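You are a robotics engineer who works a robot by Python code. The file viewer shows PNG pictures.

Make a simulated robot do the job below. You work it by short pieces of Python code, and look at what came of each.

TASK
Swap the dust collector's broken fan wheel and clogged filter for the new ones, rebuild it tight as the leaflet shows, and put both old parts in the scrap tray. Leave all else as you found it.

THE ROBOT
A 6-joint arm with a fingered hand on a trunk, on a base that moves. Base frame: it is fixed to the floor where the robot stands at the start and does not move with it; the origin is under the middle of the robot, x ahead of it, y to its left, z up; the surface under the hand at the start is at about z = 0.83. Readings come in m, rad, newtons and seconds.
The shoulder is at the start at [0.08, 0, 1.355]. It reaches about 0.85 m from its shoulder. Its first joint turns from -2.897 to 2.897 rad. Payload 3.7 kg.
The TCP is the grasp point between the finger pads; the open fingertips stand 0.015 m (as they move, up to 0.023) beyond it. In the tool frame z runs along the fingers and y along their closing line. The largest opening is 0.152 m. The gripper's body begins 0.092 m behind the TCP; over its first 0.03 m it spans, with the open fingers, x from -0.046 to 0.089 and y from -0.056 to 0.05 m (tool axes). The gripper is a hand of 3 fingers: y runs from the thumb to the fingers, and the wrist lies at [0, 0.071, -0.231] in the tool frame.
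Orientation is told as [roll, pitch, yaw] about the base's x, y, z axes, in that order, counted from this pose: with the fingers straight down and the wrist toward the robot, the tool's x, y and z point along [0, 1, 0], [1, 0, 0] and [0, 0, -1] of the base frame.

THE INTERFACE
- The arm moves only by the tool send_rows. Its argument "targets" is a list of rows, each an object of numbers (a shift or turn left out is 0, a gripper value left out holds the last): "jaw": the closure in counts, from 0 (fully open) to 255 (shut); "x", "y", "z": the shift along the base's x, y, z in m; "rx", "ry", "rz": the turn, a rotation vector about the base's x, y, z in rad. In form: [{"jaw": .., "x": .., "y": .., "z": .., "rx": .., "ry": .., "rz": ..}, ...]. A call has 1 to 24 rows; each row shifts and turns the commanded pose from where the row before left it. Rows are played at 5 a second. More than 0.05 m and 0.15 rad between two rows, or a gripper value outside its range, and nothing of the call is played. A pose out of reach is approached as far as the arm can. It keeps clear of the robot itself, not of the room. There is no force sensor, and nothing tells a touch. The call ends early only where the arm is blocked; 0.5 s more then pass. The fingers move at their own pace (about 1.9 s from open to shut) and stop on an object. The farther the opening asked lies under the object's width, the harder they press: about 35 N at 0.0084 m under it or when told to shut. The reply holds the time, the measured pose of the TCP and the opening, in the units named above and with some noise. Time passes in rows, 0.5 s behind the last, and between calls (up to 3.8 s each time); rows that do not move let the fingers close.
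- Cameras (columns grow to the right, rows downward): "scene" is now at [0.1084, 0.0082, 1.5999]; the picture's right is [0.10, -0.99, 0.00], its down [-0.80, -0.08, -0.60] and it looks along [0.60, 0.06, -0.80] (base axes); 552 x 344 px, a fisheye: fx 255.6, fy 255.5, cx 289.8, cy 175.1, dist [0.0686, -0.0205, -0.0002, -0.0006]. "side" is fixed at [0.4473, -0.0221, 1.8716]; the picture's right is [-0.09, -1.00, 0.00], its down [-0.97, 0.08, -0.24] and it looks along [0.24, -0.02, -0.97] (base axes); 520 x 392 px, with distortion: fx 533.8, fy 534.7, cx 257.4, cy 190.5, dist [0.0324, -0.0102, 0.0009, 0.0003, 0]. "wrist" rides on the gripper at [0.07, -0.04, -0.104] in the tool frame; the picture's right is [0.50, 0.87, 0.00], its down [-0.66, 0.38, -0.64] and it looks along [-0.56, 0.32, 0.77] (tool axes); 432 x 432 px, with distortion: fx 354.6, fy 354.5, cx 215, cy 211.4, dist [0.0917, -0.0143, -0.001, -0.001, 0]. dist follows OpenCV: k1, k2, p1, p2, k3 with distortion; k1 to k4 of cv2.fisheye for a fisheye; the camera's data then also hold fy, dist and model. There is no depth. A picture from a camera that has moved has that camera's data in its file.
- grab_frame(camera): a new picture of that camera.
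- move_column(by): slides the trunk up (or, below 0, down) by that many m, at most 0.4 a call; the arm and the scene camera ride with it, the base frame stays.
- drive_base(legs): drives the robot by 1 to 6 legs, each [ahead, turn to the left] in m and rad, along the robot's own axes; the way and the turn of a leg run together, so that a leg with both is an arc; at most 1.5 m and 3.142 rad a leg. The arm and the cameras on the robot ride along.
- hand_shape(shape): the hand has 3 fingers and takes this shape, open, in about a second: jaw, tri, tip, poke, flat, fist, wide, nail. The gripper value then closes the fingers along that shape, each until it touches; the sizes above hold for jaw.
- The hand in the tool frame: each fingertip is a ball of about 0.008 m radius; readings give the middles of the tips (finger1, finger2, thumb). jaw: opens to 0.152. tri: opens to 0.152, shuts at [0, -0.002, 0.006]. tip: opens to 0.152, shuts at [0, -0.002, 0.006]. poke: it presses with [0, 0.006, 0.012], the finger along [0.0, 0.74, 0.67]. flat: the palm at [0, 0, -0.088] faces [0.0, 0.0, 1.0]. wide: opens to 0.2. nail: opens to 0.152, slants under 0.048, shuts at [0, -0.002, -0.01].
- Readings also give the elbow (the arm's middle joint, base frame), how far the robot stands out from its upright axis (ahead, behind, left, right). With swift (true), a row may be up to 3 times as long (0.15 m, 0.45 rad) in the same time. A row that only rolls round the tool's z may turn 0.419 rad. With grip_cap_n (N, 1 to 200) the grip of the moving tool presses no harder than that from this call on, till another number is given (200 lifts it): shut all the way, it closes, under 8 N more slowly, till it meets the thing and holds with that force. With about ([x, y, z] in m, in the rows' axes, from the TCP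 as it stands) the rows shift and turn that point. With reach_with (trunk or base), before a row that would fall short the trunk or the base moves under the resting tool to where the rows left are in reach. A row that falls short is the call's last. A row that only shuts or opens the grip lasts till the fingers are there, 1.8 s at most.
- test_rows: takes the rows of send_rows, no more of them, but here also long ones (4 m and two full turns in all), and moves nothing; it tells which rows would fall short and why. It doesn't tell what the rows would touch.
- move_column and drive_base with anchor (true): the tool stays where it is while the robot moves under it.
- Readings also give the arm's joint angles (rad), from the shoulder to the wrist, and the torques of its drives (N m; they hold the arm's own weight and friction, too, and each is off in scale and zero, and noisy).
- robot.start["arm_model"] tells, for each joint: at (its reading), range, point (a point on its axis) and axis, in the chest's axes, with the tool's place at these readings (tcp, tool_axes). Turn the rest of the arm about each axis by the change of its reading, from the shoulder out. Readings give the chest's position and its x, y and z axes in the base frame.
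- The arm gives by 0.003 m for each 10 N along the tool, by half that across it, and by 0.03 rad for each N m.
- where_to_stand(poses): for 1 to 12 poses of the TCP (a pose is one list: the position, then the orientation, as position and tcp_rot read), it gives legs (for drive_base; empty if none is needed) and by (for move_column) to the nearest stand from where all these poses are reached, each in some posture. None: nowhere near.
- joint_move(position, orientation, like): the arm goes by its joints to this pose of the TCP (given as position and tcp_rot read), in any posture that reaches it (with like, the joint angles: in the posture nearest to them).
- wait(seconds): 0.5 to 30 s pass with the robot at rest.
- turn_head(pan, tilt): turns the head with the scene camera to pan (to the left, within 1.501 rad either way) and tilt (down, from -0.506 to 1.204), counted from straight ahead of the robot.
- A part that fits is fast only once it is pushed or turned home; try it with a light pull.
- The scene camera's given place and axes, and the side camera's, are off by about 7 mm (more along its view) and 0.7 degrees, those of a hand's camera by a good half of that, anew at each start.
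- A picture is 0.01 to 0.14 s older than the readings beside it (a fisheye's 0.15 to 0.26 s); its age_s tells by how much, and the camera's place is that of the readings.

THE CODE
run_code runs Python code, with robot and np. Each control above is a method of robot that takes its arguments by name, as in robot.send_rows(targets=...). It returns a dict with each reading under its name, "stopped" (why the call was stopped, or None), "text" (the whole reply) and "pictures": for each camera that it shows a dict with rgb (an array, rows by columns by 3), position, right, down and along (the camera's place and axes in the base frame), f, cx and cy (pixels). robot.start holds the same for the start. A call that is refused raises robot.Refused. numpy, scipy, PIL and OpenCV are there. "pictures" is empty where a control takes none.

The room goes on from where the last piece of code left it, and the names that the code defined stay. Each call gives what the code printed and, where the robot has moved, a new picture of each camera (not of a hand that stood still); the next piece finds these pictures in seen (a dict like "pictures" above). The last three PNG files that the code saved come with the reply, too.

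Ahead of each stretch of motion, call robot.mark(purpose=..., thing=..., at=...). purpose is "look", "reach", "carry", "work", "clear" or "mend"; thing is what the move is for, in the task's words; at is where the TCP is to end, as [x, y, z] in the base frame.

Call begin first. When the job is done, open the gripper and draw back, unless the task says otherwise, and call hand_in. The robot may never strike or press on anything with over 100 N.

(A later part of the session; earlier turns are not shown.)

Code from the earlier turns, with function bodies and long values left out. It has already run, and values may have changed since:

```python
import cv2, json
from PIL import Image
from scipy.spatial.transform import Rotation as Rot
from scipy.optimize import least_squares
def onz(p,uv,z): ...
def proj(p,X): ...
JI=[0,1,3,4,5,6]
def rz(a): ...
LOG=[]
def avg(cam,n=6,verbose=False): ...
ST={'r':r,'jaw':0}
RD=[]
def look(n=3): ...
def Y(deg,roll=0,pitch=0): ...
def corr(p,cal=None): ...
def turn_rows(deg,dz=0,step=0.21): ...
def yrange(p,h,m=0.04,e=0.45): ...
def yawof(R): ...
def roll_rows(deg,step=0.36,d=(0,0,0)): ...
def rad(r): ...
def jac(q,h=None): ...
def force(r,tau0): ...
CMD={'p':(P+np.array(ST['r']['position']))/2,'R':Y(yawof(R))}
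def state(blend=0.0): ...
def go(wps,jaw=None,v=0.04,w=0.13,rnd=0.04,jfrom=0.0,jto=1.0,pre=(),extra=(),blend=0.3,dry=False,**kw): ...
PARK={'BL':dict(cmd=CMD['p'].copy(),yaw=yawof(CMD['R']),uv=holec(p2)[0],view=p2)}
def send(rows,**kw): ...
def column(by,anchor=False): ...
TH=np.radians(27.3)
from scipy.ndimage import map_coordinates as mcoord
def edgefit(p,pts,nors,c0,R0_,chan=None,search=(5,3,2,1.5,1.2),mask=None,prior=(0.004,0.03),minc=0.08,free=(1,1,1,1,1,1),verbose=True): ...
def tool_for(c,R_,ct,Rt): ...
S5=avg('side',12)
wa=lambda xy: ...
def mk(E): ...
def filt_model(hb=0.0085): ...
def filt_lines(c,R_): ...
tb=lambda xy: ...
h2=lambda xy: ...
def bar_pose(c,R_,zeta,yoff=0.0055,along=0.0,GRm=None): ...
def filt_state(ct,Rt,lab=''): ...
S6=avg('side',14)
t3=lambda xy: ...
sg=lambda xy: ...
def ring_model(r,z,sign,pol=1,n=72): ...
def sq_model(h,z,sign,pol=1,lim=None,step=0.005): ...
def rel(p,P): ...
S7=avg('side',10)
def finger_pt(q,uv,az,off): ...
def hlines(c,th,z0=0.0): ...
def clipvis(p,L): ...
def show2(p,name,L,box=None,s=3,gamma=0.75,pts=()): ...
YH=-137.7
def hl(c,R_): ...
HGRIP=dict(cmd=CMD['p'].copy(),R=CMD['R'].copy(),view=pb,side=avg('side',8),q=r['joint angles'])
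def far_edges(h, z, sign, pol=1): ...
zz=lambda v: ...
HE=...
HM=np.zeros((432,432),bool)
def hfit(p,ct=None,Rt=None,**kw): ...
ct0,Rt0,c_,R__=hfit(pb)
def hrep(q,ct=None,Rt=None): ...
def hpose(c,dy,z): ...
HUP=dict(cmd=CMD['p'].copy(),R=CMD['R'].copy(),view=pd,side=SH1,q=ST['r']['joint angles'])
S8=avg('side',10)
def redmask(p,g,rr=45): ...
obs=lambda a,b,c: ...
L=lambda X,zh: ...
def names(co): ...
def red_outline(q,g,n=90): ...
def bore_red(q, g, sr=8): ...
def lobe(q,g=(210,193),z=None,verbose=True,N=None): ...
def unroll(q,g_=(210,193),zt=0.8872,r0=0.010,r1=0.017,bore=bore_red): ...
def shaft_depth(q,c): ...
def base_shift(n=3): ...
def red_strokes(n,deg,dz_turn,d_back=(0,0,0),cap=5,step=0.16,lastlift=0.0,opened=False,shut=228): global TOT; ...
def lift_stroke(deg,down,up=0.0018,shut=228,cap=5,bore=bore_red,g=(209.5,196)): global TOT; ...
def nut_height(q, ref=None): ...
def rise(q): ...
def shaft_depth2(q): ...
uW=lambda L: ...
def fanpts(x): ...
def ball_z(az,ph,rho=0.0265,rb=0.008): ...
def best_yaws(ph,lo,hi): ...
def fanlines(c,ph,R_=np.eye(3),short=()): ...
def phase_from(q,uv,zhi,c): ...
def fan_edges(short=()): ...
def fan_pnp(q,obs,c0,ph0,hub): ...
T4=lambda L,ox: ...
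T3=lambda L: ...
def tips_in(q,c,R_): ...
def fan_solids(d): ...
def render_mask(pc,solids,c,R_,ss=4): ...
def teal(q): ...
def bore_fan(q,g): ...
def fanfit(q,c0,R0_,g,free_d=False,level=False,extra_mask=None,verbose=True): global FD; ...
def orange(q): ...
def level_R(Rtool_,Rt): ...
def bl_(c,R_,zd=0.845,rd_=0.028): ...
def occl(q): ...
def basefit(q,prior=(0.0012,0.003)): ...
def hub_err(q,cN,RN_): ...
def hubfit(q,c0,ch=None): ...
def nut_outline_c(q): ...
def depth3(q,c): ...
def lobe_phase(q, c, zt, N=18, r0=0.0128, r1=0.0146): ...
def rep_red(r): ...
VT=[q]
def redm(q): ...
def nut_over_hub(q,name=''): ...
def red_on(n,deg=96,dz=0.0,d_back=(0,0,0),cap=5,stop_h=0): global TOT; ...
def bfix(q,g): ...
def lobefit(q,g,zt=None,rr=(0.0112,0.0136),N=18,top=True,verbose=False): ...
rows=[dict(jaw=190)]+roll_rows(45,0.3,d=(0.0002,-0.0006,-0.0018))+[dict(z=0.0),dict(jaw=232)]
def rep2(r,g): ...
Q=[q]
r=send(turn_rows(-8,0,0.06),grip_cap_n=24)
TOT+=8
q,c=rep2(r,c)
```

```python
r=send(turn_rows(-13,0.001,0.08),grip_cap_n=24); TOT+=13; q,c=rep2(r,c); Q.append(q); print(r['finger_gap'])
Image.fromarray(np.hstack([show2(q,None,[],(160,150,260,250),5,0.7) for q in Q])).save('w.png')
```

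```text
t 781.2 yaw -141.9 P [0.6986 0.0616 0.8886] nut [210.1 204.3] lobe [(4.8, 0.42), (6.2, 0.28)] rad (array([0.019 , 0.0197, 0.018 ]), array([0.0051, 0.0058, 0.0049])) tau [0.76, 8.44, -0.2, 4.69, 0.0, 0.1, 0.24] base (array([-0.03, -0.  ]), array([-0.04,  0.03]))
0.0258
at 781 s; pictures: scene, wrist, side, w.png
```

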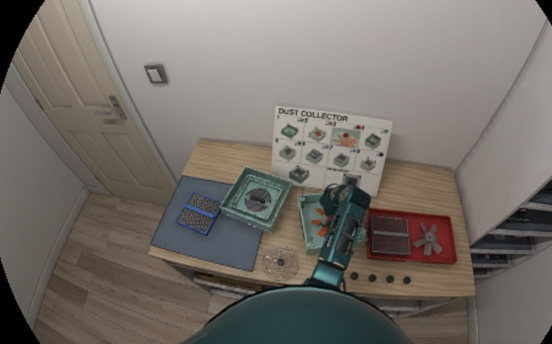

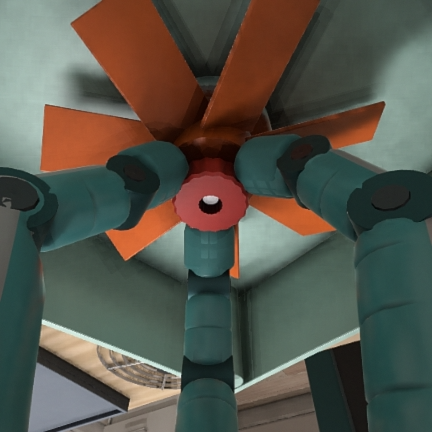

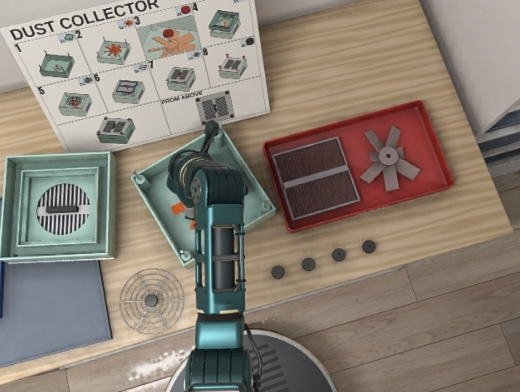

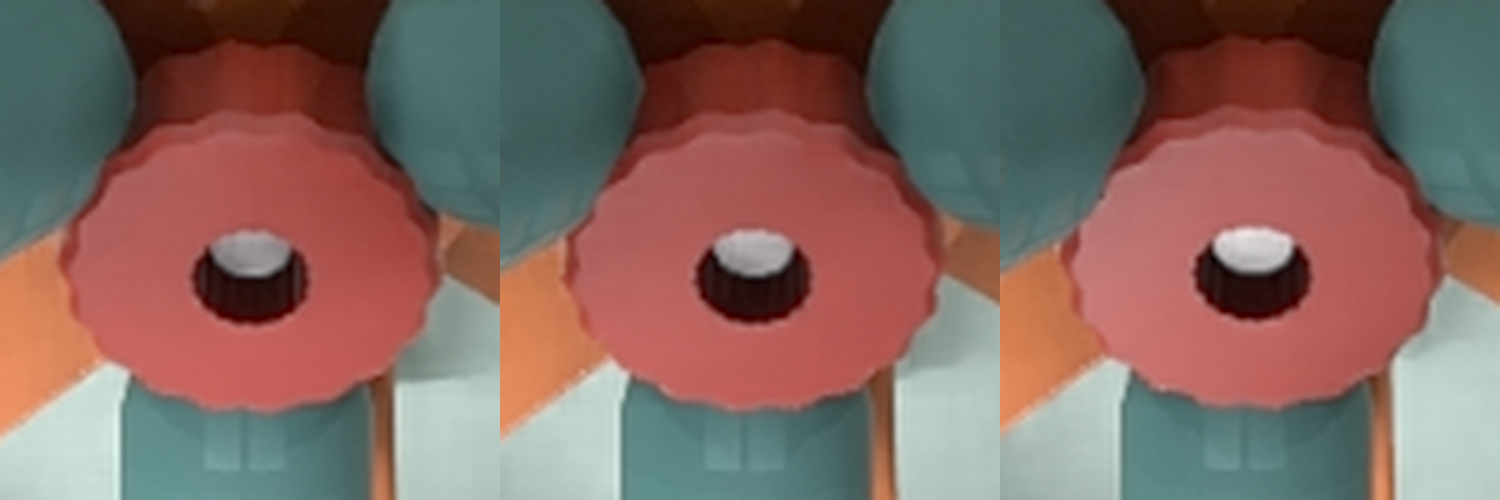

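```python
for i in list(range(146,152))+list(range(214,len(LOG))):
    q=LOG[i]; print(i,'z %.4f'%q['P'][2],'yaw %.0f'%yawof(q['R']),q['gap'],np.hypot(q['tips'][:,0],q['tips'][:,1]).round(4),q.get('tau',[0])[-1])
print(ST['r']['text'])
```

```text
146 z 0.8945 yaw -162 0.0225 [0.0208 0.0178 0.0191] 0
147 z 0.8942 yaw -138 0.023 [0.0208 0.0178 0.018 ] 0
148 z 0.8935 yaw -68 0.023 [0.0208 0.0183 0.0191] 0
149 z 0.8942 yaw -68 0.0266 [0.0201 0.0196 0.0201] 0
150 z 0.8944 yaw -68 0.0222 [0.0201 0.0197 0.0201] 0
151 z 0.8944 yaw -68 0.0233 [0.0201 0.0197 0.0201] 0
214 z 0.8950 yaw -164 0.0246 [0.0199 0.0197 0.0191] 0.17
215 z 0.8936 yaw -164 0.0269 [0.0209 0.0192 0.02  ] 0.12
216 z 0.8923 yaw -164 0.026 [0.0209 0.0192 0.0183] 0.23
217 z 0.8944 yaw -164 0.024 [0.021  0.0185 0.0197] -0.14
218 z 0.8929 yaw -164 0.0267 [0.0205 0.0197 0.02  ] 0.27
219 z 0.8929 yaw -164 0.0286 [0.0201 0.0199 0.02  ] 0.08
220 z 0.8943 yaw -164 0.0256 [0.0198 0.0189 0.0202] 0.06
221 z 0.8942 yaw -164 0.0246 [0.0198 0.0198 0.0202] 0.07
222 z 0.8932 yaw -164 0.0266 [0.0198 0.0203 0.0202] 0.21
223 z 0.8946 yaw -164 0.0267 [0.0183 0.0203 0.0191] 0.46
224 z 0.8920 yaw -114 0.0257 [0.0205 0.0179 0.0191] 0.01
225 z 0.8901 yaw -126 0.0265 [0.0196 0.0179 0.0191] 0.33
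226 z 0.8909 yaw -138 0.0256 [0.0196 0.0179 0.0191] 0.39
227 z 0.8913 yaw -152 0.0257 [0.0196 0.0173 0.0191] 0.14
228 z 0.8911 yaw -165 0.0256 [0.0203 0.0182 0.0178] 0.15
229 z 0.8894 yaw -121 0.0261 [0.019  0.0197 0.0192] 0
230 z 0.8894 yaw -121 0.0261 [0.019  0.0197 0.0192] -0.1
231 z 0.8890 yaw -129 0.0258 [0.019  0.0197 0.018 ] 0.16
232 z 0.8886 yaw -142 0.0258 [0.019  0.0197 0.018 ] 0.24
t: 781.2
position: [0.6985, 0.0619, 0.8894]
tcp_rot: [-0.002, -0.004, -2.476]
finger_gap: 0.0258
shape: jaw
fingertips: [[0.0164, 0.0096, 0.0051], [-0.0168, 0.0103, 0.0058], [0.0, -0.018, 0.0049]]
joint angles: [0.314, 0.274, 0.0, 1.475, 0.471, -1.23, 2.374]
joint torques: [0.76, 8.44, -0.2, 4.69, 0.0, 0.1, 0.24]
elbow: [0.3813, 0.0347, 1.1077]
joints allow a turn about the tool's z of: [0.524, -1.745]
trunk travel left (down, up): [-0.789, 0.051]
robot x, y, heading: [0.178, 0.0188, 0.253]
stands out: [0.607, 0.268, 0.304, 0.304]
chest position: [0.1784, 0.0224, 1.4277]
chest axes: [[0.9685, 0.2489, -0.0007], [-0.2489, 0.9685, -0.0001], [0.0007, 0.0003, 1.0]]
head pan, tilt: [0.101, 0.929]
at 781 s; pictures: none, as the robot has not moved
```

```python
print(JI)
# joint angles for the logged looks
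for i in (223,226,228,232): print(i,[k for k in LOG[i].keys()])
qs=[r for (P,R,r) in RD if abs(yawof(R)+164)<2.5 and np.hypot(P[0]-0.698,P[1]-0.0616)<0.004]
print([ (r['t'],r['joint angles']) for r in qs])
```

```text
[0, 1, 3, 4, 5, 6]
223 ['position', 'right', 'down', 'along', 'f', 'cx', 'cy', 'fy', 'dist', 'model', 'age_s', 'rgb', 'fl', 'P', 'R', 'tips', 'gap', 'tau']
226 ['position', 'right', 'down', 'along', 'f', 'cx', 'cy', 'fy', 'dist', 'model', 'age_s', 'rgb', 'fl', 'P', 'R', 'tips', 'gap', 'tau']
228 ['position', 'right', 'down', 'along', 'f', 'cx', 'cy', 'fy', 'dist', 'model', 'age_s', 'rgb', 'fl', 'P', 'R', 'tips', 'gap', 'tau']
232 ['position', 'right', 'down', 'along', 'f', 'cx', 'cy', 'fy', 'dist', 'model', 'age_s', 'rgb', 'fl', 'P', 'R', 'tips', 'gap', 'tau']
[(485.2, [0.26, 0.241, 0.0, 1.634, 0.222, -1.21, 2.81]), (486.1, [0.255, 0.23, 0.0, 1.56, 0.222, -1.126, 2.803])]
at 781 s; pictures: none, as the robot has not moved
```

```python
qq=np.array([0.255,0.23,0.0,1.56,0.222,-1.126,2.83]); J=jac(qq); print(J.round(3))
free=np.array([LOG[i]['tau'] for i in list(range(205,208))+list(range(211,223))]); t0=free.mean(0); print('mean',t0.round(2),'sd',free.std(0).round(2))
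w=1/np.array([.4,.8,.5,.2,.15,.08])
A=J[[0,1,2,5]].T
for i in list(range(205,208))+list(range(211,224))+[228]:
    dt=(LOG[i]['tau']-t0)[JI]; s=np.linalg.lstsq(A*w[:,None],dt*w,rcond=None)[0]; print(i,s.round(2),(A@s-dt).round(2))
print(np.sqrt(np.diag(np.linalg.inv((A*w[:,None]).T@(A*w[:,None])))))
```

```text
[[ 0.023  0.532  0.208 -0.004  0.23  -0.027]
 [-0.442 -0.002 -0.001  0.239 -0.004  0.09 ]
 [-0.     0.442  0.33   0.024  0.066  0.002]
 [-0.    -0.004 -0.004  0.976  0.044  0.612]
 [ 0.    -1.    -1.    -0.003 -0.976  0.197]
 [-1.    -0.    -0.     0.217 -0.215 -0.766]]
mean [-0.64  7.77 -0.24  4.71  0.38  0.45  0.08] sd [0.46 0.69 0.17 0.52 0.25 0.19 0.11]
205 [ 1.2  -0.55 -3.98  0.11] [-0.15 -0.77  0.35 -0.07  0.04  0.  ]
206 [-1.    0.29 -0.46  0.01] [ 0.13  0.25 -0.14  0.06 -0.01 -0.  ]
207 [-0.68 -0.12 -0.78  0.  ] [ 0.01 -0.14  0.06  0.    0.01 -0.  ]
211 [ 0.56 -1.08 -2.18 -0.1 ] [ 0.02  0.36 -0.15  0.01 -0.02  0.  ]
212 [ 0.6  -0.33  0.3  -0.02] [ 0.19  0.26 -0.15  0.1  -0.01 -0.  ]
213 [ 1.03 -0.69 -0.52  0.06] [ 0.23  0.09 -0.09  0.12 -0.   -0.01]
214 [0.66 1.25 0.42 0.02] [ 0.21  0.36 -0.2   0.11 -0.02 -0.  ]
215 [ 1.06  0.52  0.22 -0.03] [-0.22 -0.54  0.28 -0.11  0.03  0.  ]
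216 [-0.54  1.42  3.16 -0.01] [-0.25  0.34 -0.08 -0.14 -0.02  0.01]
217 [-0.12 -1.62  0.95  0.11] [-0.02 -0.68  0.29 -0.    0.03 -0.  ]
218 [ 1.36  1.55 -0.21 -0.11] [-0.09 -0.02  0.03 -0.05  0.    0.  ]
219 [-0.77  0.42  0.79  0.09] [ 0.12  0.26 -0.14  0.06 -0.01 -0.  ]
220 [-1.4  -1.41  0.66 -0.09] [-0.26  0.2  -0.03 -0.14 -0.01  0.01]
221 [-1.41 -0.2   0.6   0.04] [-0.19  0.2  -0.04 -0.1  -0.01  0.01]
222 [-0.55  0.54  1.04 -0.07] [ 0.26 -0.17  0.01  0.14  0.01 -0.01]
223 [-1.65  2.12  1.72 -0.17] [ 0.39 -0.09 -0.05  0.21  0.   -0.01]
228 [ 0.64 -3.46 -0.7  -0.51] [ 0.01 -0.85  0.35  0.01  0.04 -0.  ]
[0.935  0.561  1.6752 0.1059]
at 781 s; pictures: none, as the robot has not moved
```

```python
for nm,p in [('hpick',(0.6911,0.3285,0.8815)),('hpickup',(0.6911,0.3285,1.004)),('hup',(0.6852,0.0652,1.004)),('hdown',(0.6847,0.0652,0.932)),('guard',(0.512,0.176,0.85)),('guardup',(0.512,0.176,0.99)),('gplace',(0.699,0.063,0.9213)),('gup',(0.699,0.063,0.99)),('filt',(0.576,0.524,0.87)),('filtup',(0.576,0.524,1.0)),('fplace',(0.698,0.063,0.945)),('lid',(0.6924,0.3367,0.863)),('lidup',(0.6924,0.3367,0.99))]:
    print(nm,[ (h,yrange(p,h)) for h in (1.363,1.40,1.428)])
pv=PARK['housing']['view']; print(pv['P'],yawof(pv['R']),pv['tips'])
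a,b,c,R_=hrep(pv)
a,b,c,R_=hrep(HGRIP['view']); a,b,c,R_=hrep(HUP['view'])
Image.fromarray(np.hstack([show2(q,None,[],(0,0,432,432),1.1,0.8) if 0 else np.clip(q['fl'],0,255).astype(np.uint8) for q in (pv,HGRIP['view'],HUP['view'])])).save('w.png')
```

```text
hpick [(1.363, (-138, -38, 100)), (1.4, (-139, -54, 85)), (1.428, (-139, -67, 72))]
hpickup [(1.363, (-135, -59, 76)), (1.4, (-136, -48, 88)), (1.428, (-137, -36, 101))]
hup [(1.363, (-164, -115, 49)), (1.4, (-165, -103, 62)), (1.428, (-166, -96, 70))]
hdown [(1.363, (-166, -94, 72)), (1.4, (-167, -84, 83)), (1.428, (-168, -76, 92))]
guard [(1.363, (-144, -66, 78)), (1.4, (-145, -55, 90)), (1.428, (-146, -47, 99))]
guardup [(1.363, (-139, -115, 24)), (1.4, (-141, -96, 45)), (1.428, (-142, -87, 55))]
gplace [(1.363, (-167, -89, 78)), (1.4, (-168, -78, 90)), (1.428, (-168, -68, 100))]
gup [(1.363, (-165, -107, 58)), (1.4, (-166, -97, 69)), (1.428, (-167, -90, 77))]
filt [(1.363, (-116, -67, 49)), (1.4, (-117, -87, 30)), (1.428, None)]
filtup [(1.363, (-113, -30, 83)), (1.4, (-114, -37, 77)), (1.428, (-115, -45, 70))]
fplace [(1.363, (-166, -95, 71)), (1.4, (-167, -85, 82)), (1.428, (-168, -77, 91))]
lid [(1.363, (-138, -50, 88)), (1.4, (-138, -66, 72)), (1.428, (-139, -81, 58))]
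lidup [(1.363, (-135, -52, 83)), (1.4, (-136, -38, 98)), (1.428, (-136, -26, 110))]
[0.6903 0.3277 0.8813] -77.23505392186483 [[ 0.0627  0.0369  0.0062]
 [-0.062   0.0361  0.0059]
 [-0.0002 -0.0708  0.0059]]
in tool mm [ 0.77 -0.25 -0.56] deg [-0.09  0.22 -0.14] | world [0.6976 0.338  0.8878] [-1.14  0.95 88.81]
in tool mm [-0.06  0.1   0.06] deg [ 0.04 -0.02  0.03] | world [0.6965 0.0642 0.9388] [-1.14  0.53 28.13]
in tool mm [ 0.23 -0.51 -0.47] deg [-0.36  0.24 -0.18] | world [0.6969 0.0654 1.0089] [-1.11  1.01 28.5 ]
at 781 s; pictures: w.png
```

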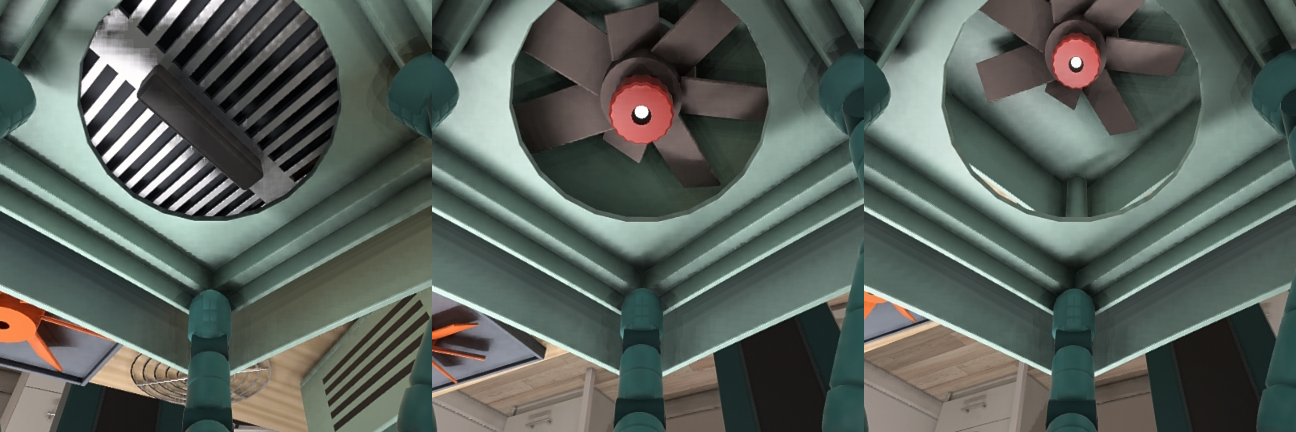

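```python
robot.mark(purpose="clear",thing="red nut",at=[0.698,0.061,0.93])
p0=CMD['p'].copy(); y0=yawof(CMD['R'])
send([dict(jaw=185),dict(z=0.008),dict(z=0.02)],grip_cap_n=20)
robot.mark(purpose="reach",thing="upper housing",at=[0.6911,0.3285,0.8815])
wps=[((p0[0],p0[1]+0.005,1.0),Y(y0+8)),((0.6911,0.3285,0.99),Y(-77.5))]
go(wps,jaw=46,jfrom=0.2,jto=0.9,rnd=0.05)
column(1.363-ST['r']['chest position'][2])
q=look(3); print(q['P'],yawof(q['R']))
c,R_=edgefit(q,*HE,np.array([0.6976,0.338,0.8878]),rz(np.radians(88.0)),mask=HM,search=(4,3,2,1.5,1.2),minc=0.06)
show2(q,'w.png',hl(c,R_),(0,0,432,432),2.2,0.8)
```

```text
t 785.9 cmd [0.6911 0.3285 0.99  ] yaw -77.5 err mm [-0.9  0.5 -0.9] deg [-0.18  0.13 -0.61] gap 0.1204 h 1.427 q [-0.201, 0.672, 0.0, 1.18, 0.674, -1.635, 1.937]
t 787.2 cmd [0.6909 0.3287 0.9258] yaw -77.7 err mm [-0.5  0.2  1.4] deg [-0.05 -0.02  0.02] gap 0.1225 h 1.3648 q [-0.199, 0.672, 0.0, 1.178, 0.675, -1.639, 1.927]
[0.6902 0.3297 0.9259] -77.69942778044046
edges 419 of 581 med 0.3 c [0.6977 0.3405 0.887 ] rpy [-2.19  1.95 89.08]
at 787 s; pictures: scene, wrist, side, w.png
```

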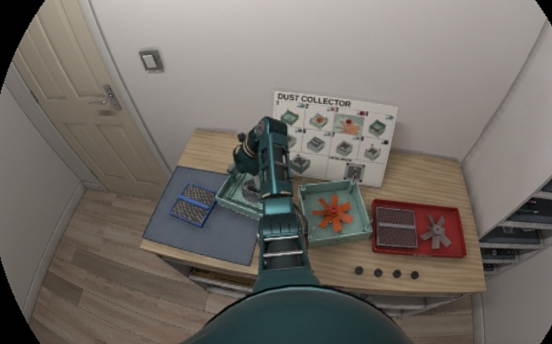

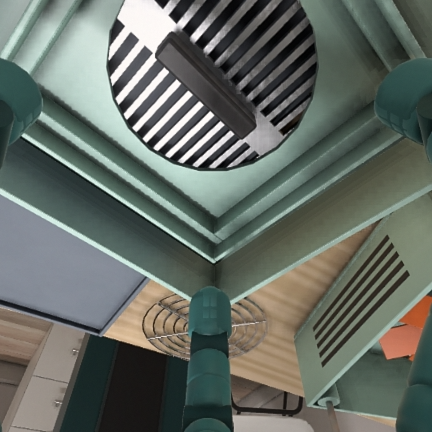

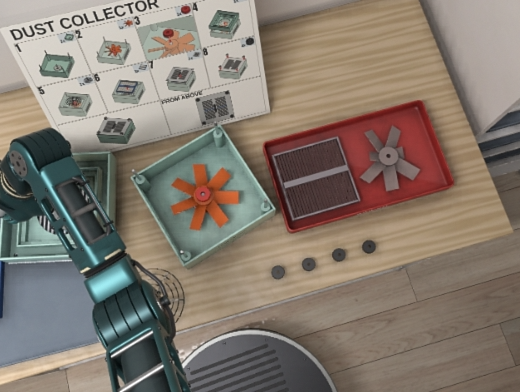

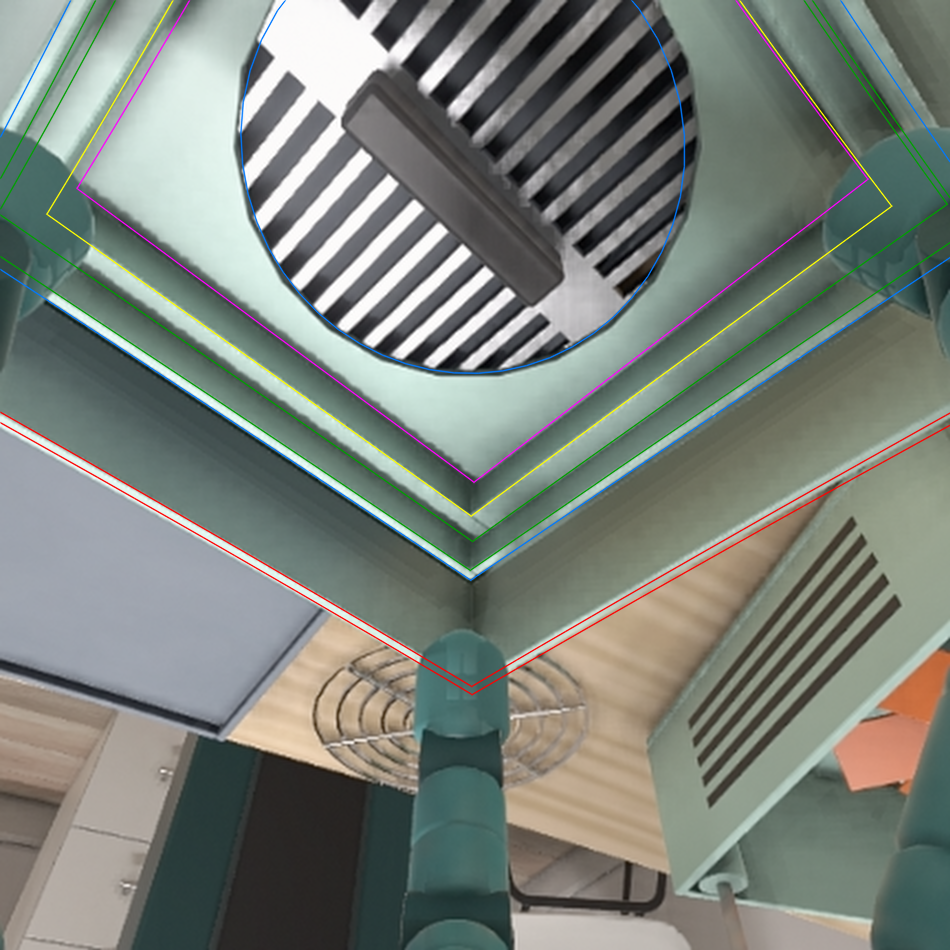

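```python
S9=avg('side',6)
go([((0.6911,0.3287,0.8815),Y(-77.5))],v=0.025)
q=look(3); a,b,c,R_=hrep(q); print(q['tips'])
show2(q,'w.png',hl(c,R_),(0,0,432,432),2.2,0.8)
```

```text
t 788.1 cmd [0.6911 0.3287 0.8815] yaw -77.5 err mm [ 0.7  0.4 -0.1] deg [-0.15  0.11 -0.11] gap 0.1225 h 1.3648 q [-0.199, 0.665, 0.0, 1.019, 0.675, -1.511, 1.826]
in tool mm [ 1.08  0.97 -1.5 ] deg [ 0.23  0.37 -0.22] | world [0.6999 0.3387 0.8885] [-1.23  0.64 88.54]
[[ 0.0614  0.0352  0.0055]
 [-0.0622  0.0354  0.0067]
 [ 0.0003 -0.0695  0.0076]]
at 788 s; pictures: scene, wrist, side, w.png
```

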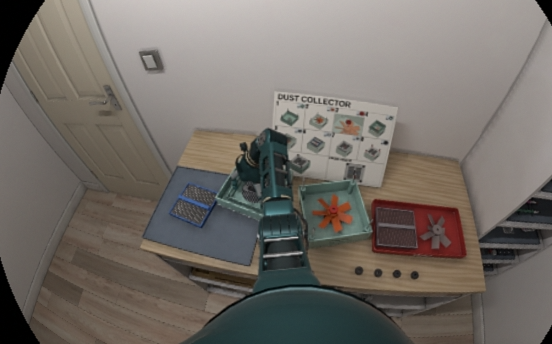

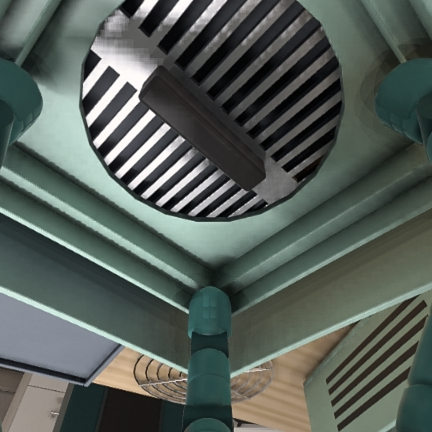

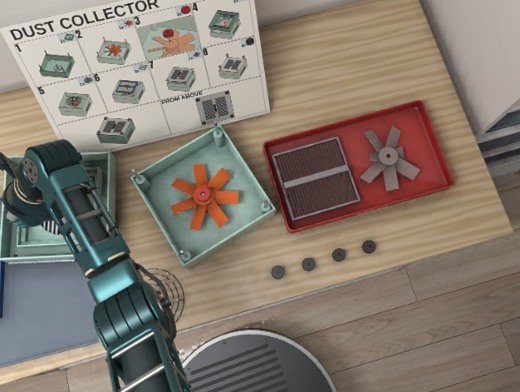

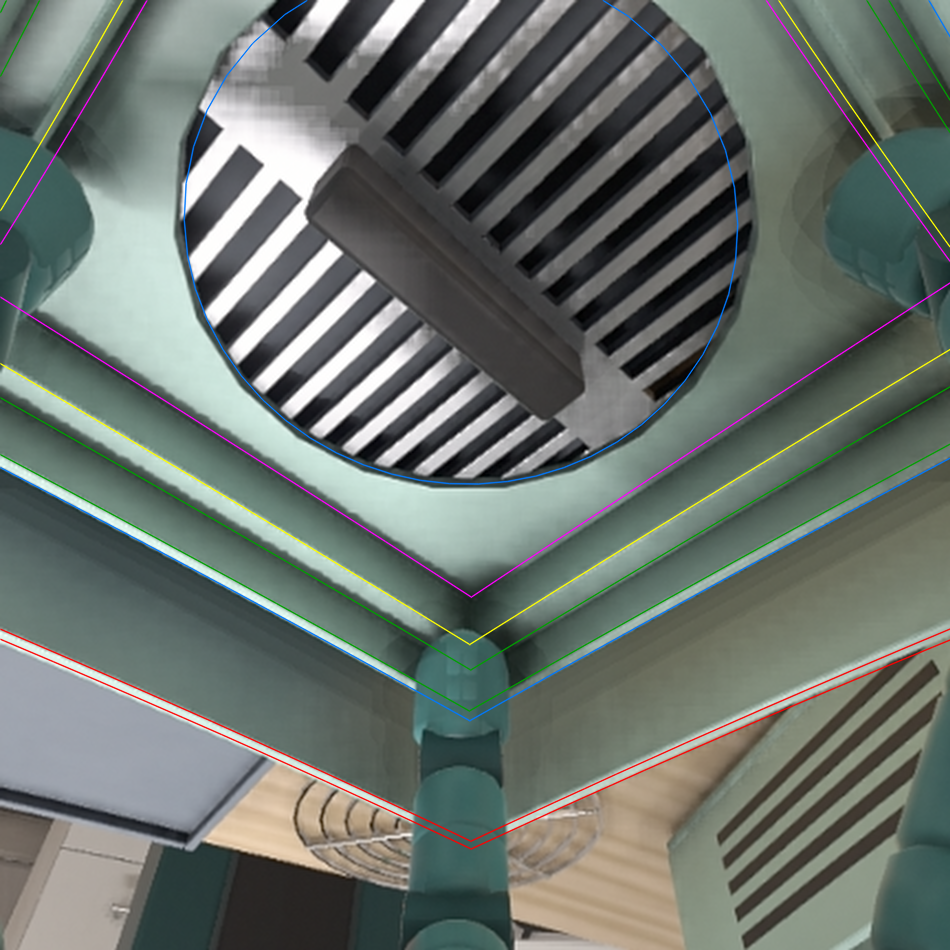

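```python
send([dict(jaw=22),dict(jaw=6),dict(z=0.0)],grip_cap_n=20)
q=look(3); a,b,c,R_=hrep(q); print(q['tips']); tauH=np.array(ST['r']['joint torques'])
robot.mark(purpose="carry",thing="upper housing",at=[0.6847,0.0652,0.9322])
send([dict(z=0.002),dict(z=0.004),dict(z=0.008),dict(z=0.012),dict(z=0.008)]); state(0.3)
q=look(3); a,b,c,R_=hrep(q); print(q['tips'])
show2(q,'w.png',hl(c,R_),(0,0,432,432),2.2,0.8)
```

```text
in tool mm [ 0.33 -0.28 -0.16] deg [-0.27  0.27 -0.24] | world [0.6973 0.3397 0.8882] [-1.11  0.94 88.47]
[[ 0.0655  0.0379  0.008 ]
 [-0.0642  0.0368  0.0082]
 [-0.0008 -0.0743  0.0081]]
t 793.5 cmd [0.6913 0.3288 0.9155] yaw -77.5 err mm [ 0.2  0.8 -1.8] deg [ 0.03  0.02 -0.12] gap 0.141 h 1.3648 q [-0.199, 0.667, 0.0, 1.14, 0.675, -1.606, 1.901]
in tool mm [ 0.29 -0.06 -0.17] deg [-0.14  0.44 -0.08] | world [0.6983 0.3399 0.9202] [-1.49  0.82 88.36]
[[ 0.0655  0.0379  0.008 ]
 [-0.0635  0.0365  0.009 ]
 [ 0.0003 -0.0752  0.0071]]
at 796 s; pictures: scene, wrist, side, w.png
```

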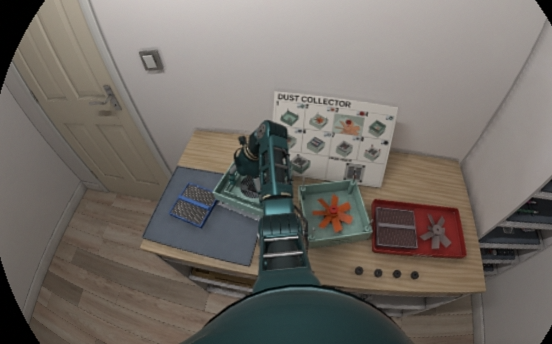

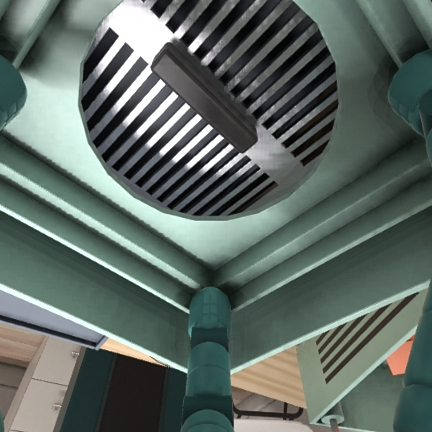

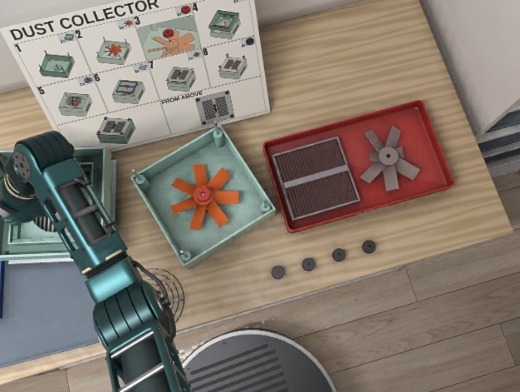

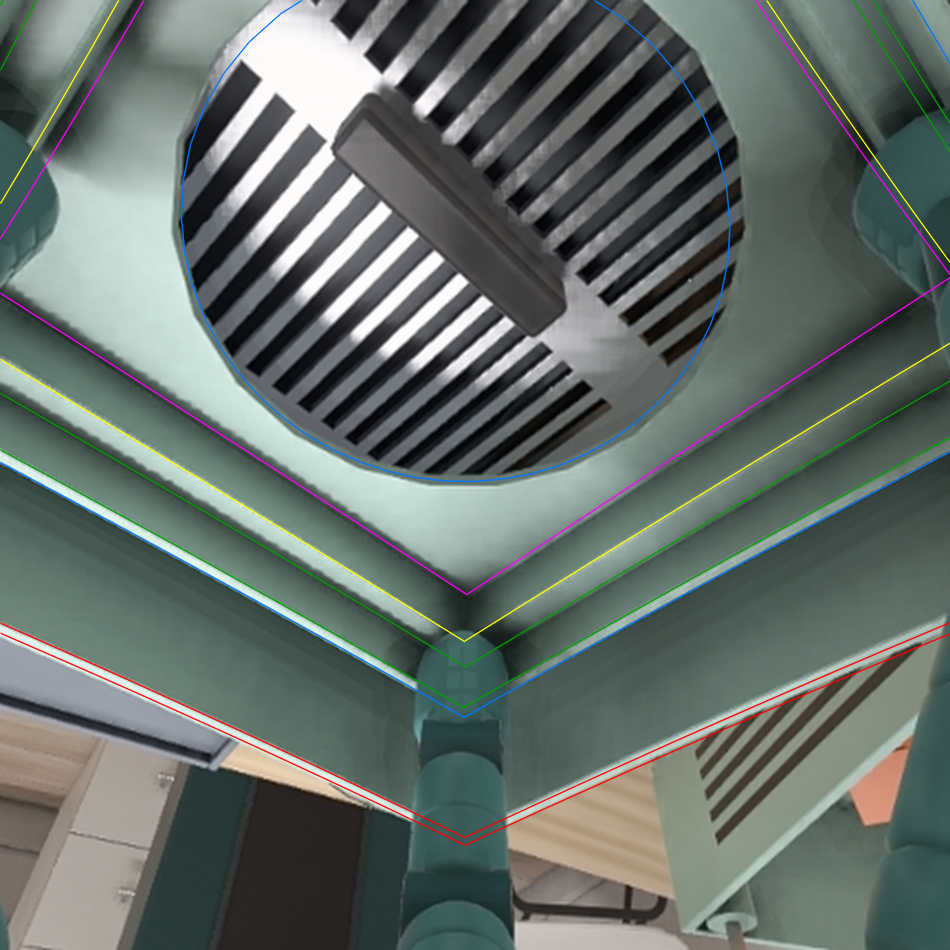

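```python
print(HUP['cmd'],yawof(HUP['R']),HGRIP['cmd'],yawof(HGRIP['R']))
wps=[((0.6913,0.3288,1.008),Y(-77.5)),(hpose((0.690,0.20),30,1.008)),(tuple(HUP['cmd']),HUP['R'])]
go(wps,v=0.022,w=0.09,rnd=0.03,blend=0.0)
q=look(4); a,b,c,R_=hrep(q); Sx=avg('side',6)
Image.fromarray(np.hstack([np.clip(x['fl'],0,255).astype(np.uint8) for x in (HUP['view'],q)])).resize((1728,864),Image.BICUBIC).save('w.png')
Image.fromarray(np.hstack([show2(x,None,[],(110,100,300,290),4,0.8) for x in (HUP['side'],Sx)])).save('s.png')
```

```text
[0.6852 0.0652 1.004 ] -137.6997135043651 [0.6847 0.0652 0.9322] -137.6997135043651
t 802.0 cmd [0.6852 0.0651 1.004 ] yaw -137.7 err mm [-1.4 -1.3 -1.4] deg [-0.04  0.17  0.03] gap 0.1414 h 1.3648 q [0.319, 0.426, 0.0, 1.958, 0.501, -1.826, 2.604]
in tool mm [ 0.74 -0.05 -0.63] deg [0.08 0.62 0.22] | world [0.6965 0.0629 1.0087] [-1.56  0.7  28.1 ]
at 808 s; pictures: scene, wrist, side, w.png, s.png
```

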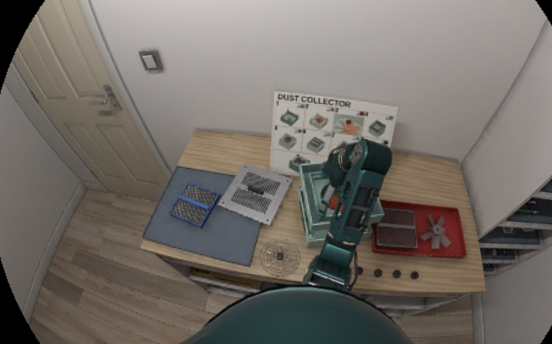

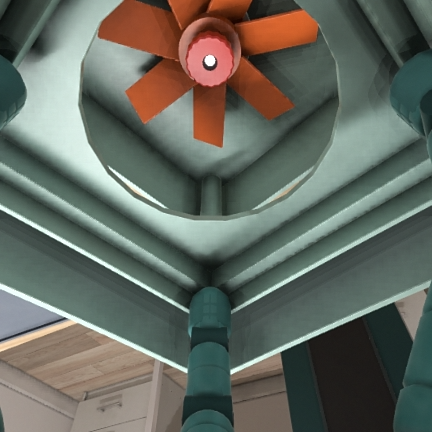

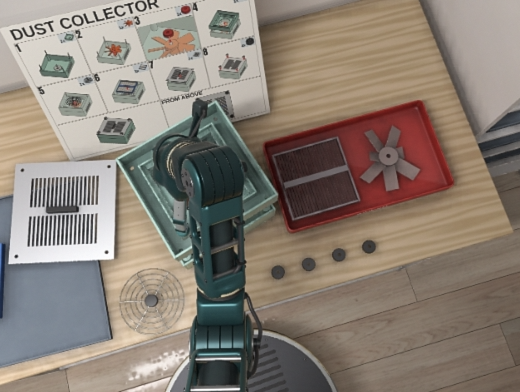

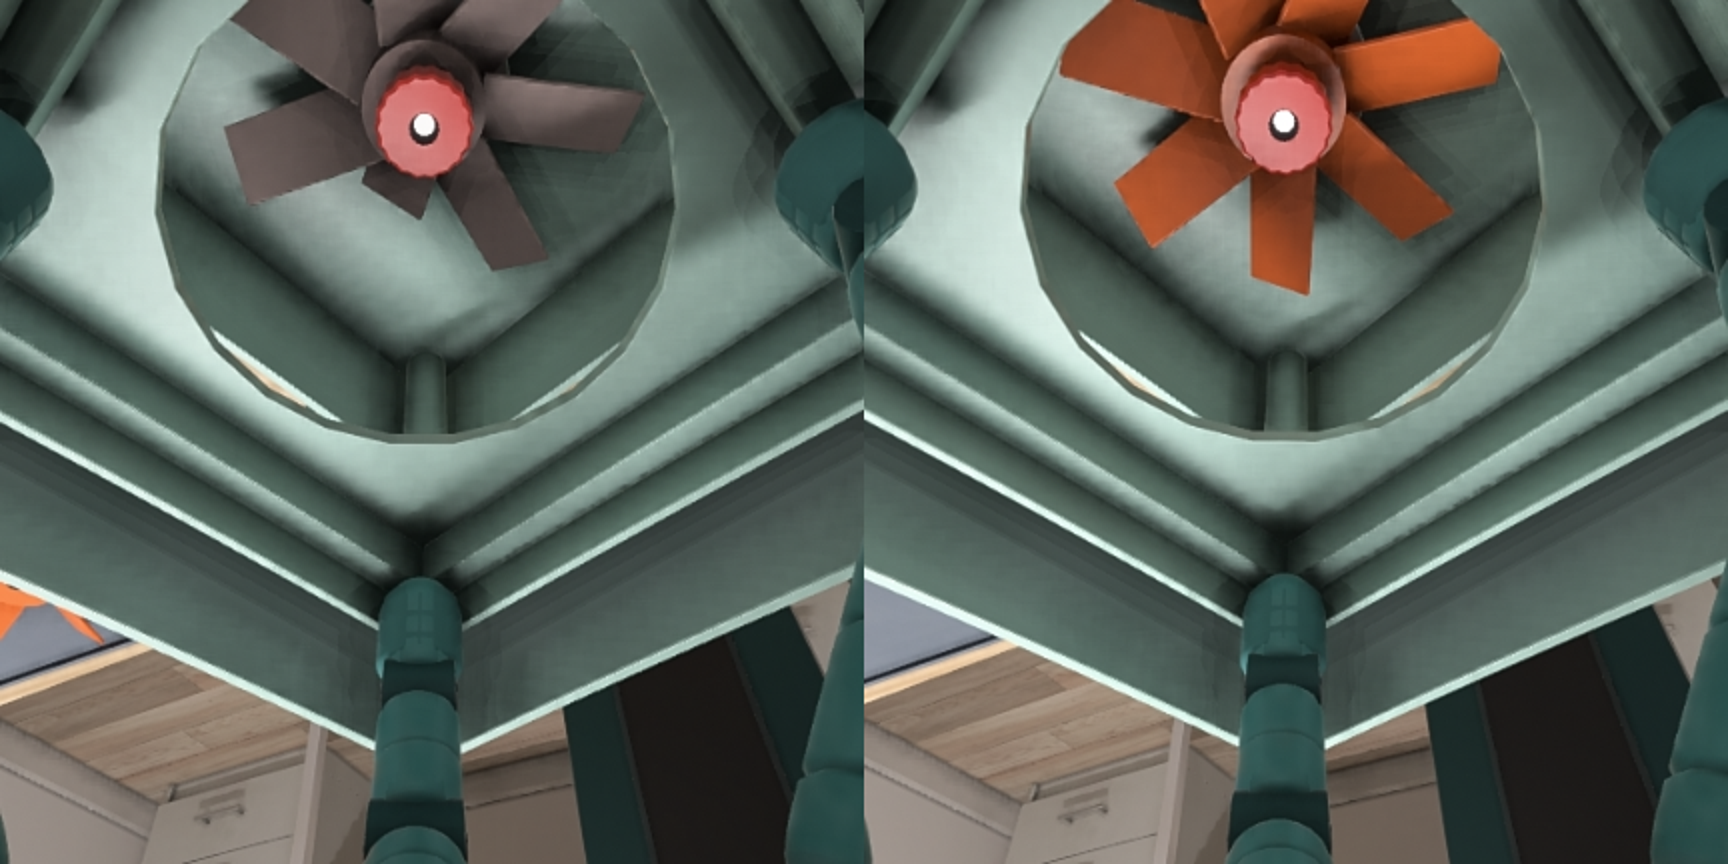

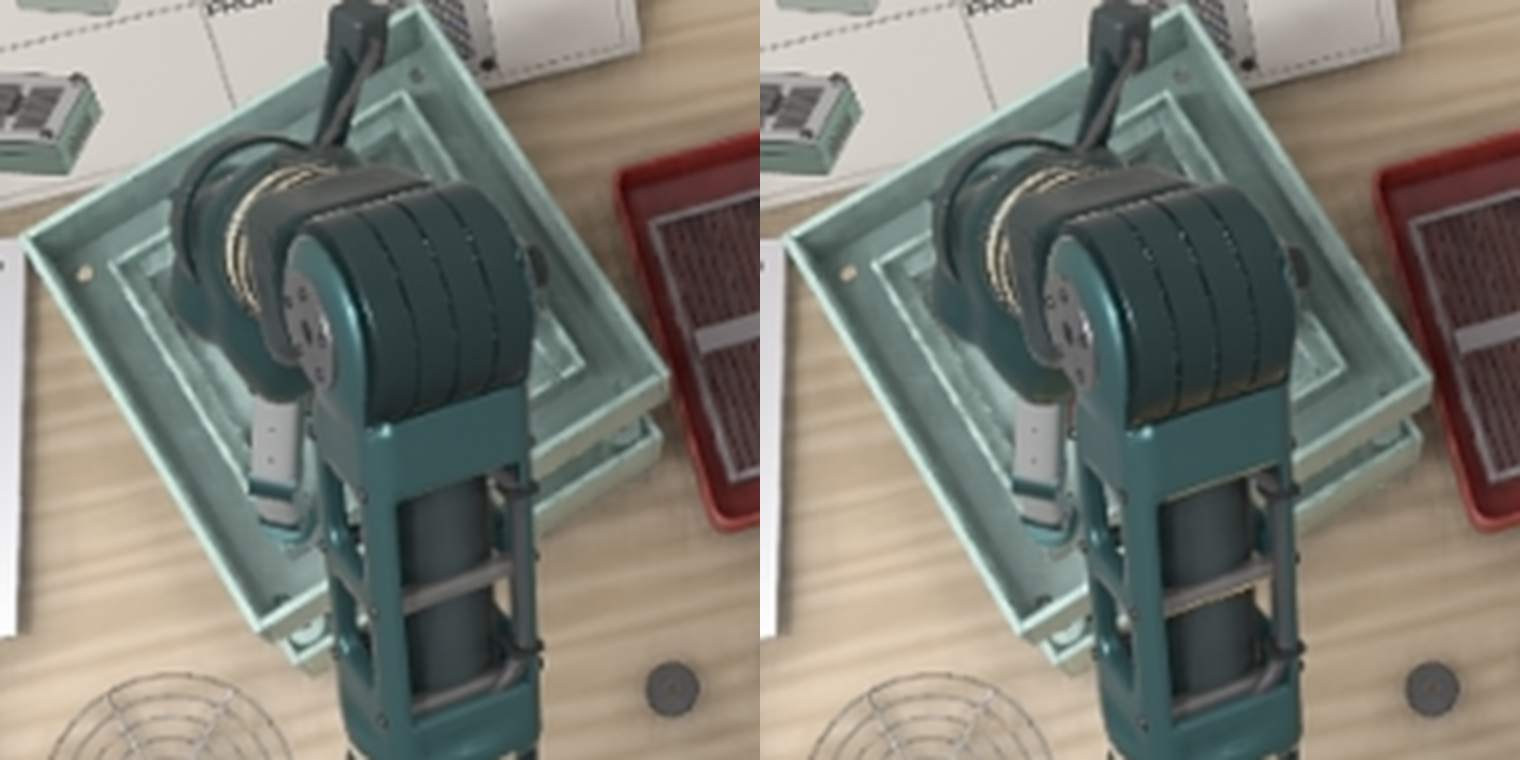

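```python
def rim_edges(h_out=0.1,h_in=0.097,n=40):
    P_=[];N_=[]
    for k in range(4):
        Rk=rz(k*np.pi/2)
        for s in np.linspace(-0.09,0.09,n):
            P_.append(Rk@[(h_out+h_in)/2,s,0]); N_.append(np.r_[Rk@[0,1,0],Rk@[1,0,0]])
    return np.array(P_),np.array(N_)
RP,RN=rim_edges()
def ridgefit(p,c0,yaw0,P3=RP,N3=RN,sr=(3,1.5,1.0),freez=False,verbose=True,thr=4,sig=0.6):
    """bright thin rim in the side picture; level pose"""
    pc=corr(p); f=p['fl'].astype(np.float32); G=cv2.GaussianBlur(f[...,1]*1.6+f[...,2]*0.0-f[...,0]*0.6,(0,0),sig); x=np.r_[c0,yaw0]
    for s_ in sr:
        Xw=x[:3]+P3@rz(x[3]).T; u=proj(pc,Xw); t=proj(pc,Xw+1e-3*N3[:,:3]@rz(x[3]).T)-u; n=np.c_[t[:,1],-t[:,0]]; n/=np.linalg.norm(n,axis=1)[:,None]
        s=np.arange(-s_,s_+0.01,0.05); S=u[:,None]+s[None,:,None]*n[:,None]
        g=lambda d:mcoord(G,[S[...,1]+d*n[:,1:2],S[...,0]+d*n[:,0:1]],order=3)
        a=g(0)-(g(1.3)+g(-1.3))/2; k=a.argmax(1); ar=np.arange(len(k)); okk=(a.max(1)>thr)&(k>0)&(k<len(s)-1)&(g(0)[ar,k]>120); tg=S[ar,k][okk]
        def fn(y):
            return np.r_[((proj(pc,y[:3]+P3[okk]@rz(y[3]).T)-tg)*n[okk]).sum(1)/0.2,(y[2]-c0[2])/(0.01 if freez else 1e-5)]
        so=least_squares(fn,x,loss='cauchy',x_scale=0.001); x=so.x
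    if verbose: print('ridge n',okk.sum(),[int(okk[i*len(okk)//4:(i+1)*len(okk)//4].sum()) for i in range(4)],'med %.2f'%(np.median(np.abs(so.fun[:-1]))*0.2),'c',x[:3].round(5),'yaw %.2f'%np.degrees(x[3]))
    return x
for nm,p,z in (('S7',S7,0.9405),('HGRIP',HGRIP['side'],0.9405),('HUP',HUP['side'],1.0108),('now',Sx,1.0103)):
    print(nm); ridgefit(p,np.array([0.6983,0.0622,z]),TH); ridgefit(p,np.array([0.6983,0.0622,z]),TH,freez=True)
def nut_rel(q,g):
    a,b,c,R_=hfit(q,ct0,Rt0); f=q['fl']; ch=cv2.GaussianBlur((f[...,0]-f[...,1]).astype(np.float32),(0,0),0.5)
    # centre of the white shaft tip / bore
    y0,x0=int(g[1]),int(g[0]); w=9; sub=ch[y0-w:y0+w+1,x0-w:x0+w+1]; m=np.clip(np.median(ch[y0-w-2:y0+w+3,[x0-w-2,x0+w+2]])*0.8-sub,0,None); m=np.minimum(m,m.max()*0.6); yy,xx=np.mgrid[y0-w:y0+w+1,x0-w:x0+w+1]; u=np.array([(m*xx).sum(),(m*yy).sum()])/m.sum()
    Xn=onz(corr(q),u,0.8885); print('nut px',u.round(2),'nut',Xn.round(4),'housing',c.round(4),'diff mm',((c-Xn)*1000).round(2),'tool rpy',Rot.from_matrix(q['R']@Y(YH).T).as_euler('xyz',degrees=True).round(2)); return c-Xn
nut_rel(HGRIP['view'],(209,112)); nut_rel(HUP['view'],(212,63)); nut_rel(q,(209,62))
```

```text
S7
ridge n 159 [40, 40, 40, 39] med 0.15 c [0.6989 0.0622 0.9405] yaw 27.31
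ridge n 160 [40, 40, 40, 40] med 0.05 c [0.7001 0.0633 0.9326] yaw 27.34
HGRIP
ridge n 130 [33, 40, 19, 38] med 0.71 c [0.6982 0.0617 0.9405] yaw 27.60
ridge n 133 [34, 40, 19, 40] med 0.05 c [0.6995 0.0628 0.9325] yaw 27.58
HUP
ridge n 59 [0, 0, 19, 40] med 0.05 c [0.6986 0.0631 1.0108] yaw 27.65
ridge n 132 [33, 40, 19, 40] med 0.06 c [0.7006 0.0627 1.0016] yaw 27.64
now
ridge n 89 [4, 27, 19, 39] med 0.09 c [0.6978 0.0616 1.0103] yaw 27.31
ridge n 131 [33, 40, 19, 39] med 0.06 c [0.6995 0.0613 1.0025] yaw 27.32
nut px [208.93 113.98] nut [0.6988 0.0613 0.8885] housing [0.6965 0.0642 0.9388] diff mm [-2.32  2.91 50.33] tool rpy [-0.04 -0.21 -0.05]
nut px [211.49  64.1 ] nut [0.6968 0.0628 0.8885] housing [0.6969 0.0654 1.0089] diff mm [  0.02   2.63 120.45] tool rpy [0.22 0.11 0.11]
nut px [209.3   62.33] nut [0.6977 0.0613 0.8885] housing [0.6965 0.0629 1.0087] diff mm [ -1.18   1.65 120.2 ] tool rpy [-0.05  0.2   0.12]
at 808 s; pictures: none, as the robot has not moved
```

```python
RP,RN=rim_edges(0.0977,0.0977)
for nm,p,z in (('base S8',S8,0.896),('base S9',S9,0.896),('S7',S7,0.9405),('S6',S6,0.9405),('S5',S5,0.9405),('HGRIP',HGRIP['side'],0.9405),('HUP',HUP['side'],1.0095),('now',Sx,1.0103)):
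    print(nm); ridgefit(p,np.array([0.6987,0.0622,z]),TH,RP,RN); ridgefit(p,np.array([0.6987,0.0622,z]),TH,RP,RN,freez=True)
```

```text
base S8
ridge n 160 [40, 40, 40, 40] med 0.05 c [0.6976 0.062  0.896 ] yaw 27.34
ridge n 160 [40, 40, 40, 40] med 0.05 c [0.6973 0.0619 0.8971] yaw 27.33
base S9
ridge n 160 [40, 40, 40, 40] med 0.05 c [0.6976 0.0621 0.896 ] yaw 27.33
ridge n 160 [40, 40, 40, 40] med 0.05 c [0.6973 0.062  0.8971] yaw 27.33
S7
ridge n 160 [40, 40, 40, 40] med 0.05 c [0.698  0.0625 0.9405] yaw 27.35
ridge n 160 [40, 40, 40, 40] med 0.05 c [0.698  0.0625 0.9402] yaw 27.35
S6
ridge n 160 [40, 40, 40, 40] med 0.05 c [0.698  0.0625 0.9405] yaw 27.34
ridge n 160 [40, 40, 40, 40] med 0.05 c [0.6981 0.0625 0.9401] yaw 27.35
S5
ridge n 160 [40, 40, 40, 40] med 0.05 c [0.6974 0.0618 0.9405] yaw 27.36
ridge n 160 [40, 40, 40, 40] med 0.05 c [0.6975 0.0618 0.9404] yaw 27.36
HGRIP
ridge n 133 [33, 40, 20, 40] med 0.05 c [0.6973 0.062  0.9405] yaw 27.58
ridge n 133 [33, 40, 20, 40] med 0.05 c [0.6974 0.0621 0.9401] yaw 27.57
HUP
ridge n 132 [33, 40, 19, 40] med 0.05 c [0.6983 0.0618 1.0095] yaw 27.65
ridge n 132 [33, 40, 19, 40] med 0.06 c [0.6986 0.0619 1.0086] yaw 27.64
now
ridge n 131 [33, 40, 19, 39] med 0.05 c [0.6972 0.0605 1.0103] yaw 27.33
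ridge n 131 [33, 40, 19, 39] med 0.05 c [0.6975 0.0606 1.0095] yaw 27.32
at 808 s; pictures: none, as the robot has not moved
```

```python
HT=np.array([0.6975,0.0620]); 
def hside(z,n=4):
    Sx=avg('side',n); x=ridgefit(Sx,np.array([0.6975,0.062,z]),TH,RP,RN,freez=True); print('   off mm',((x[:2]-HT)*1000).round(2),'yaw off %.2f'%(np.degrees(x[3])-27.33),'bottom over stud tips mm %.1f'%((x[2]-0.0445-0.9545)*1000)); return x,Sx
r=send([dict(y=0.0007,z=-0.003),dict(y=0.0006,z=-0.003),dict(z=-0.0015)]); state()
x,Sx=hside(1.002); tauA=np.array(r['joint torques']); print(tauA)
```

```text
t 810.4 cmd [0.6852 0.0664 0.9965] yaw -137.7 err mm [-0.8 -0.9 -1.6] deg [-0.01  0.11  0.09] gap 0.141 h 1.3648 q [0.316, 0.412, 0.0, 1.944, 0.496, -1.801, 2.594]
ridge n 131 [32, 40, 19, 40] med 0.05 c [0.6973 0.062  1.0022] yaw 27.34
   off mm [-0.18 -0.02] yaw off 0.01 bottom over stud tips mm 3.2
[-0.3  11.77  0.05  4.61  0.45  1.01 -0.1 ]
at 813 s; pictures: scene, wrist, side
```

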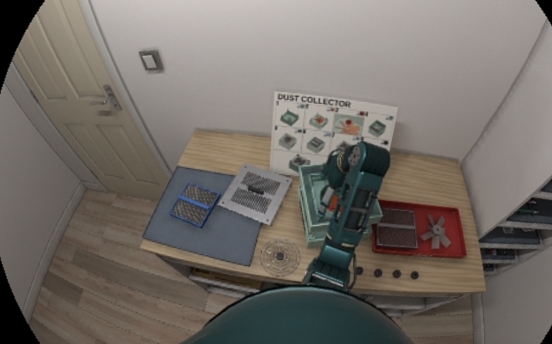

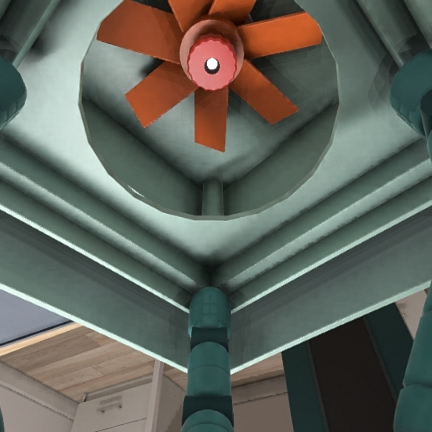

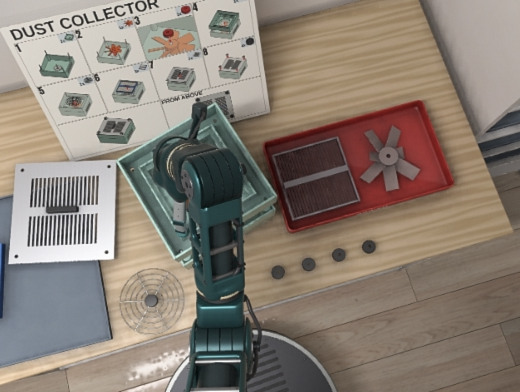

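```python
r=send([dict(z=-0.0015),dict(z=-0.002),dict(z=-0.002),dict(z=-0.0015)]); state()
x,Sx=hside(0.995); print(r['joint torques'],force(r,tauA)[0].round(1)); q=look(3); hrep(q)
show2(Sx,'s.png',[],(110,100,300,290),5,0.8)
```

```text
t 816.2 cmd [0.6852 0.0664 0.9895] yaw -137.7 err mm [-1.4 -0.3 -0.6] deg [-0.03  0.18  0.12] gap 0.1414 h 1.3648 q [0.314, 0.401, 0.0, 1.932, 0.492, -1.78, 2.583]
ridge n 130 [34, 40, 19, 37] med 0.05 c [0.6976 0.0625 0.9955] yaw 27.31
   off mm [0.05 0.54] yaw off -0.02 bottom over stud tips mm -3.5
[-0.53, 11.1, -0.34, 4.72, 0.38, 0.87, -0.08] [-0.5  0.  -0.5]
in tool mm [ 0.81  0.07 -0.49] deg [0.1  0.56 0.32] | world [0.6957 0.0645 0.9958] [-1.46  0.73 28.04]
at 820 s; pictures: scene, wrist, side, s.png
```

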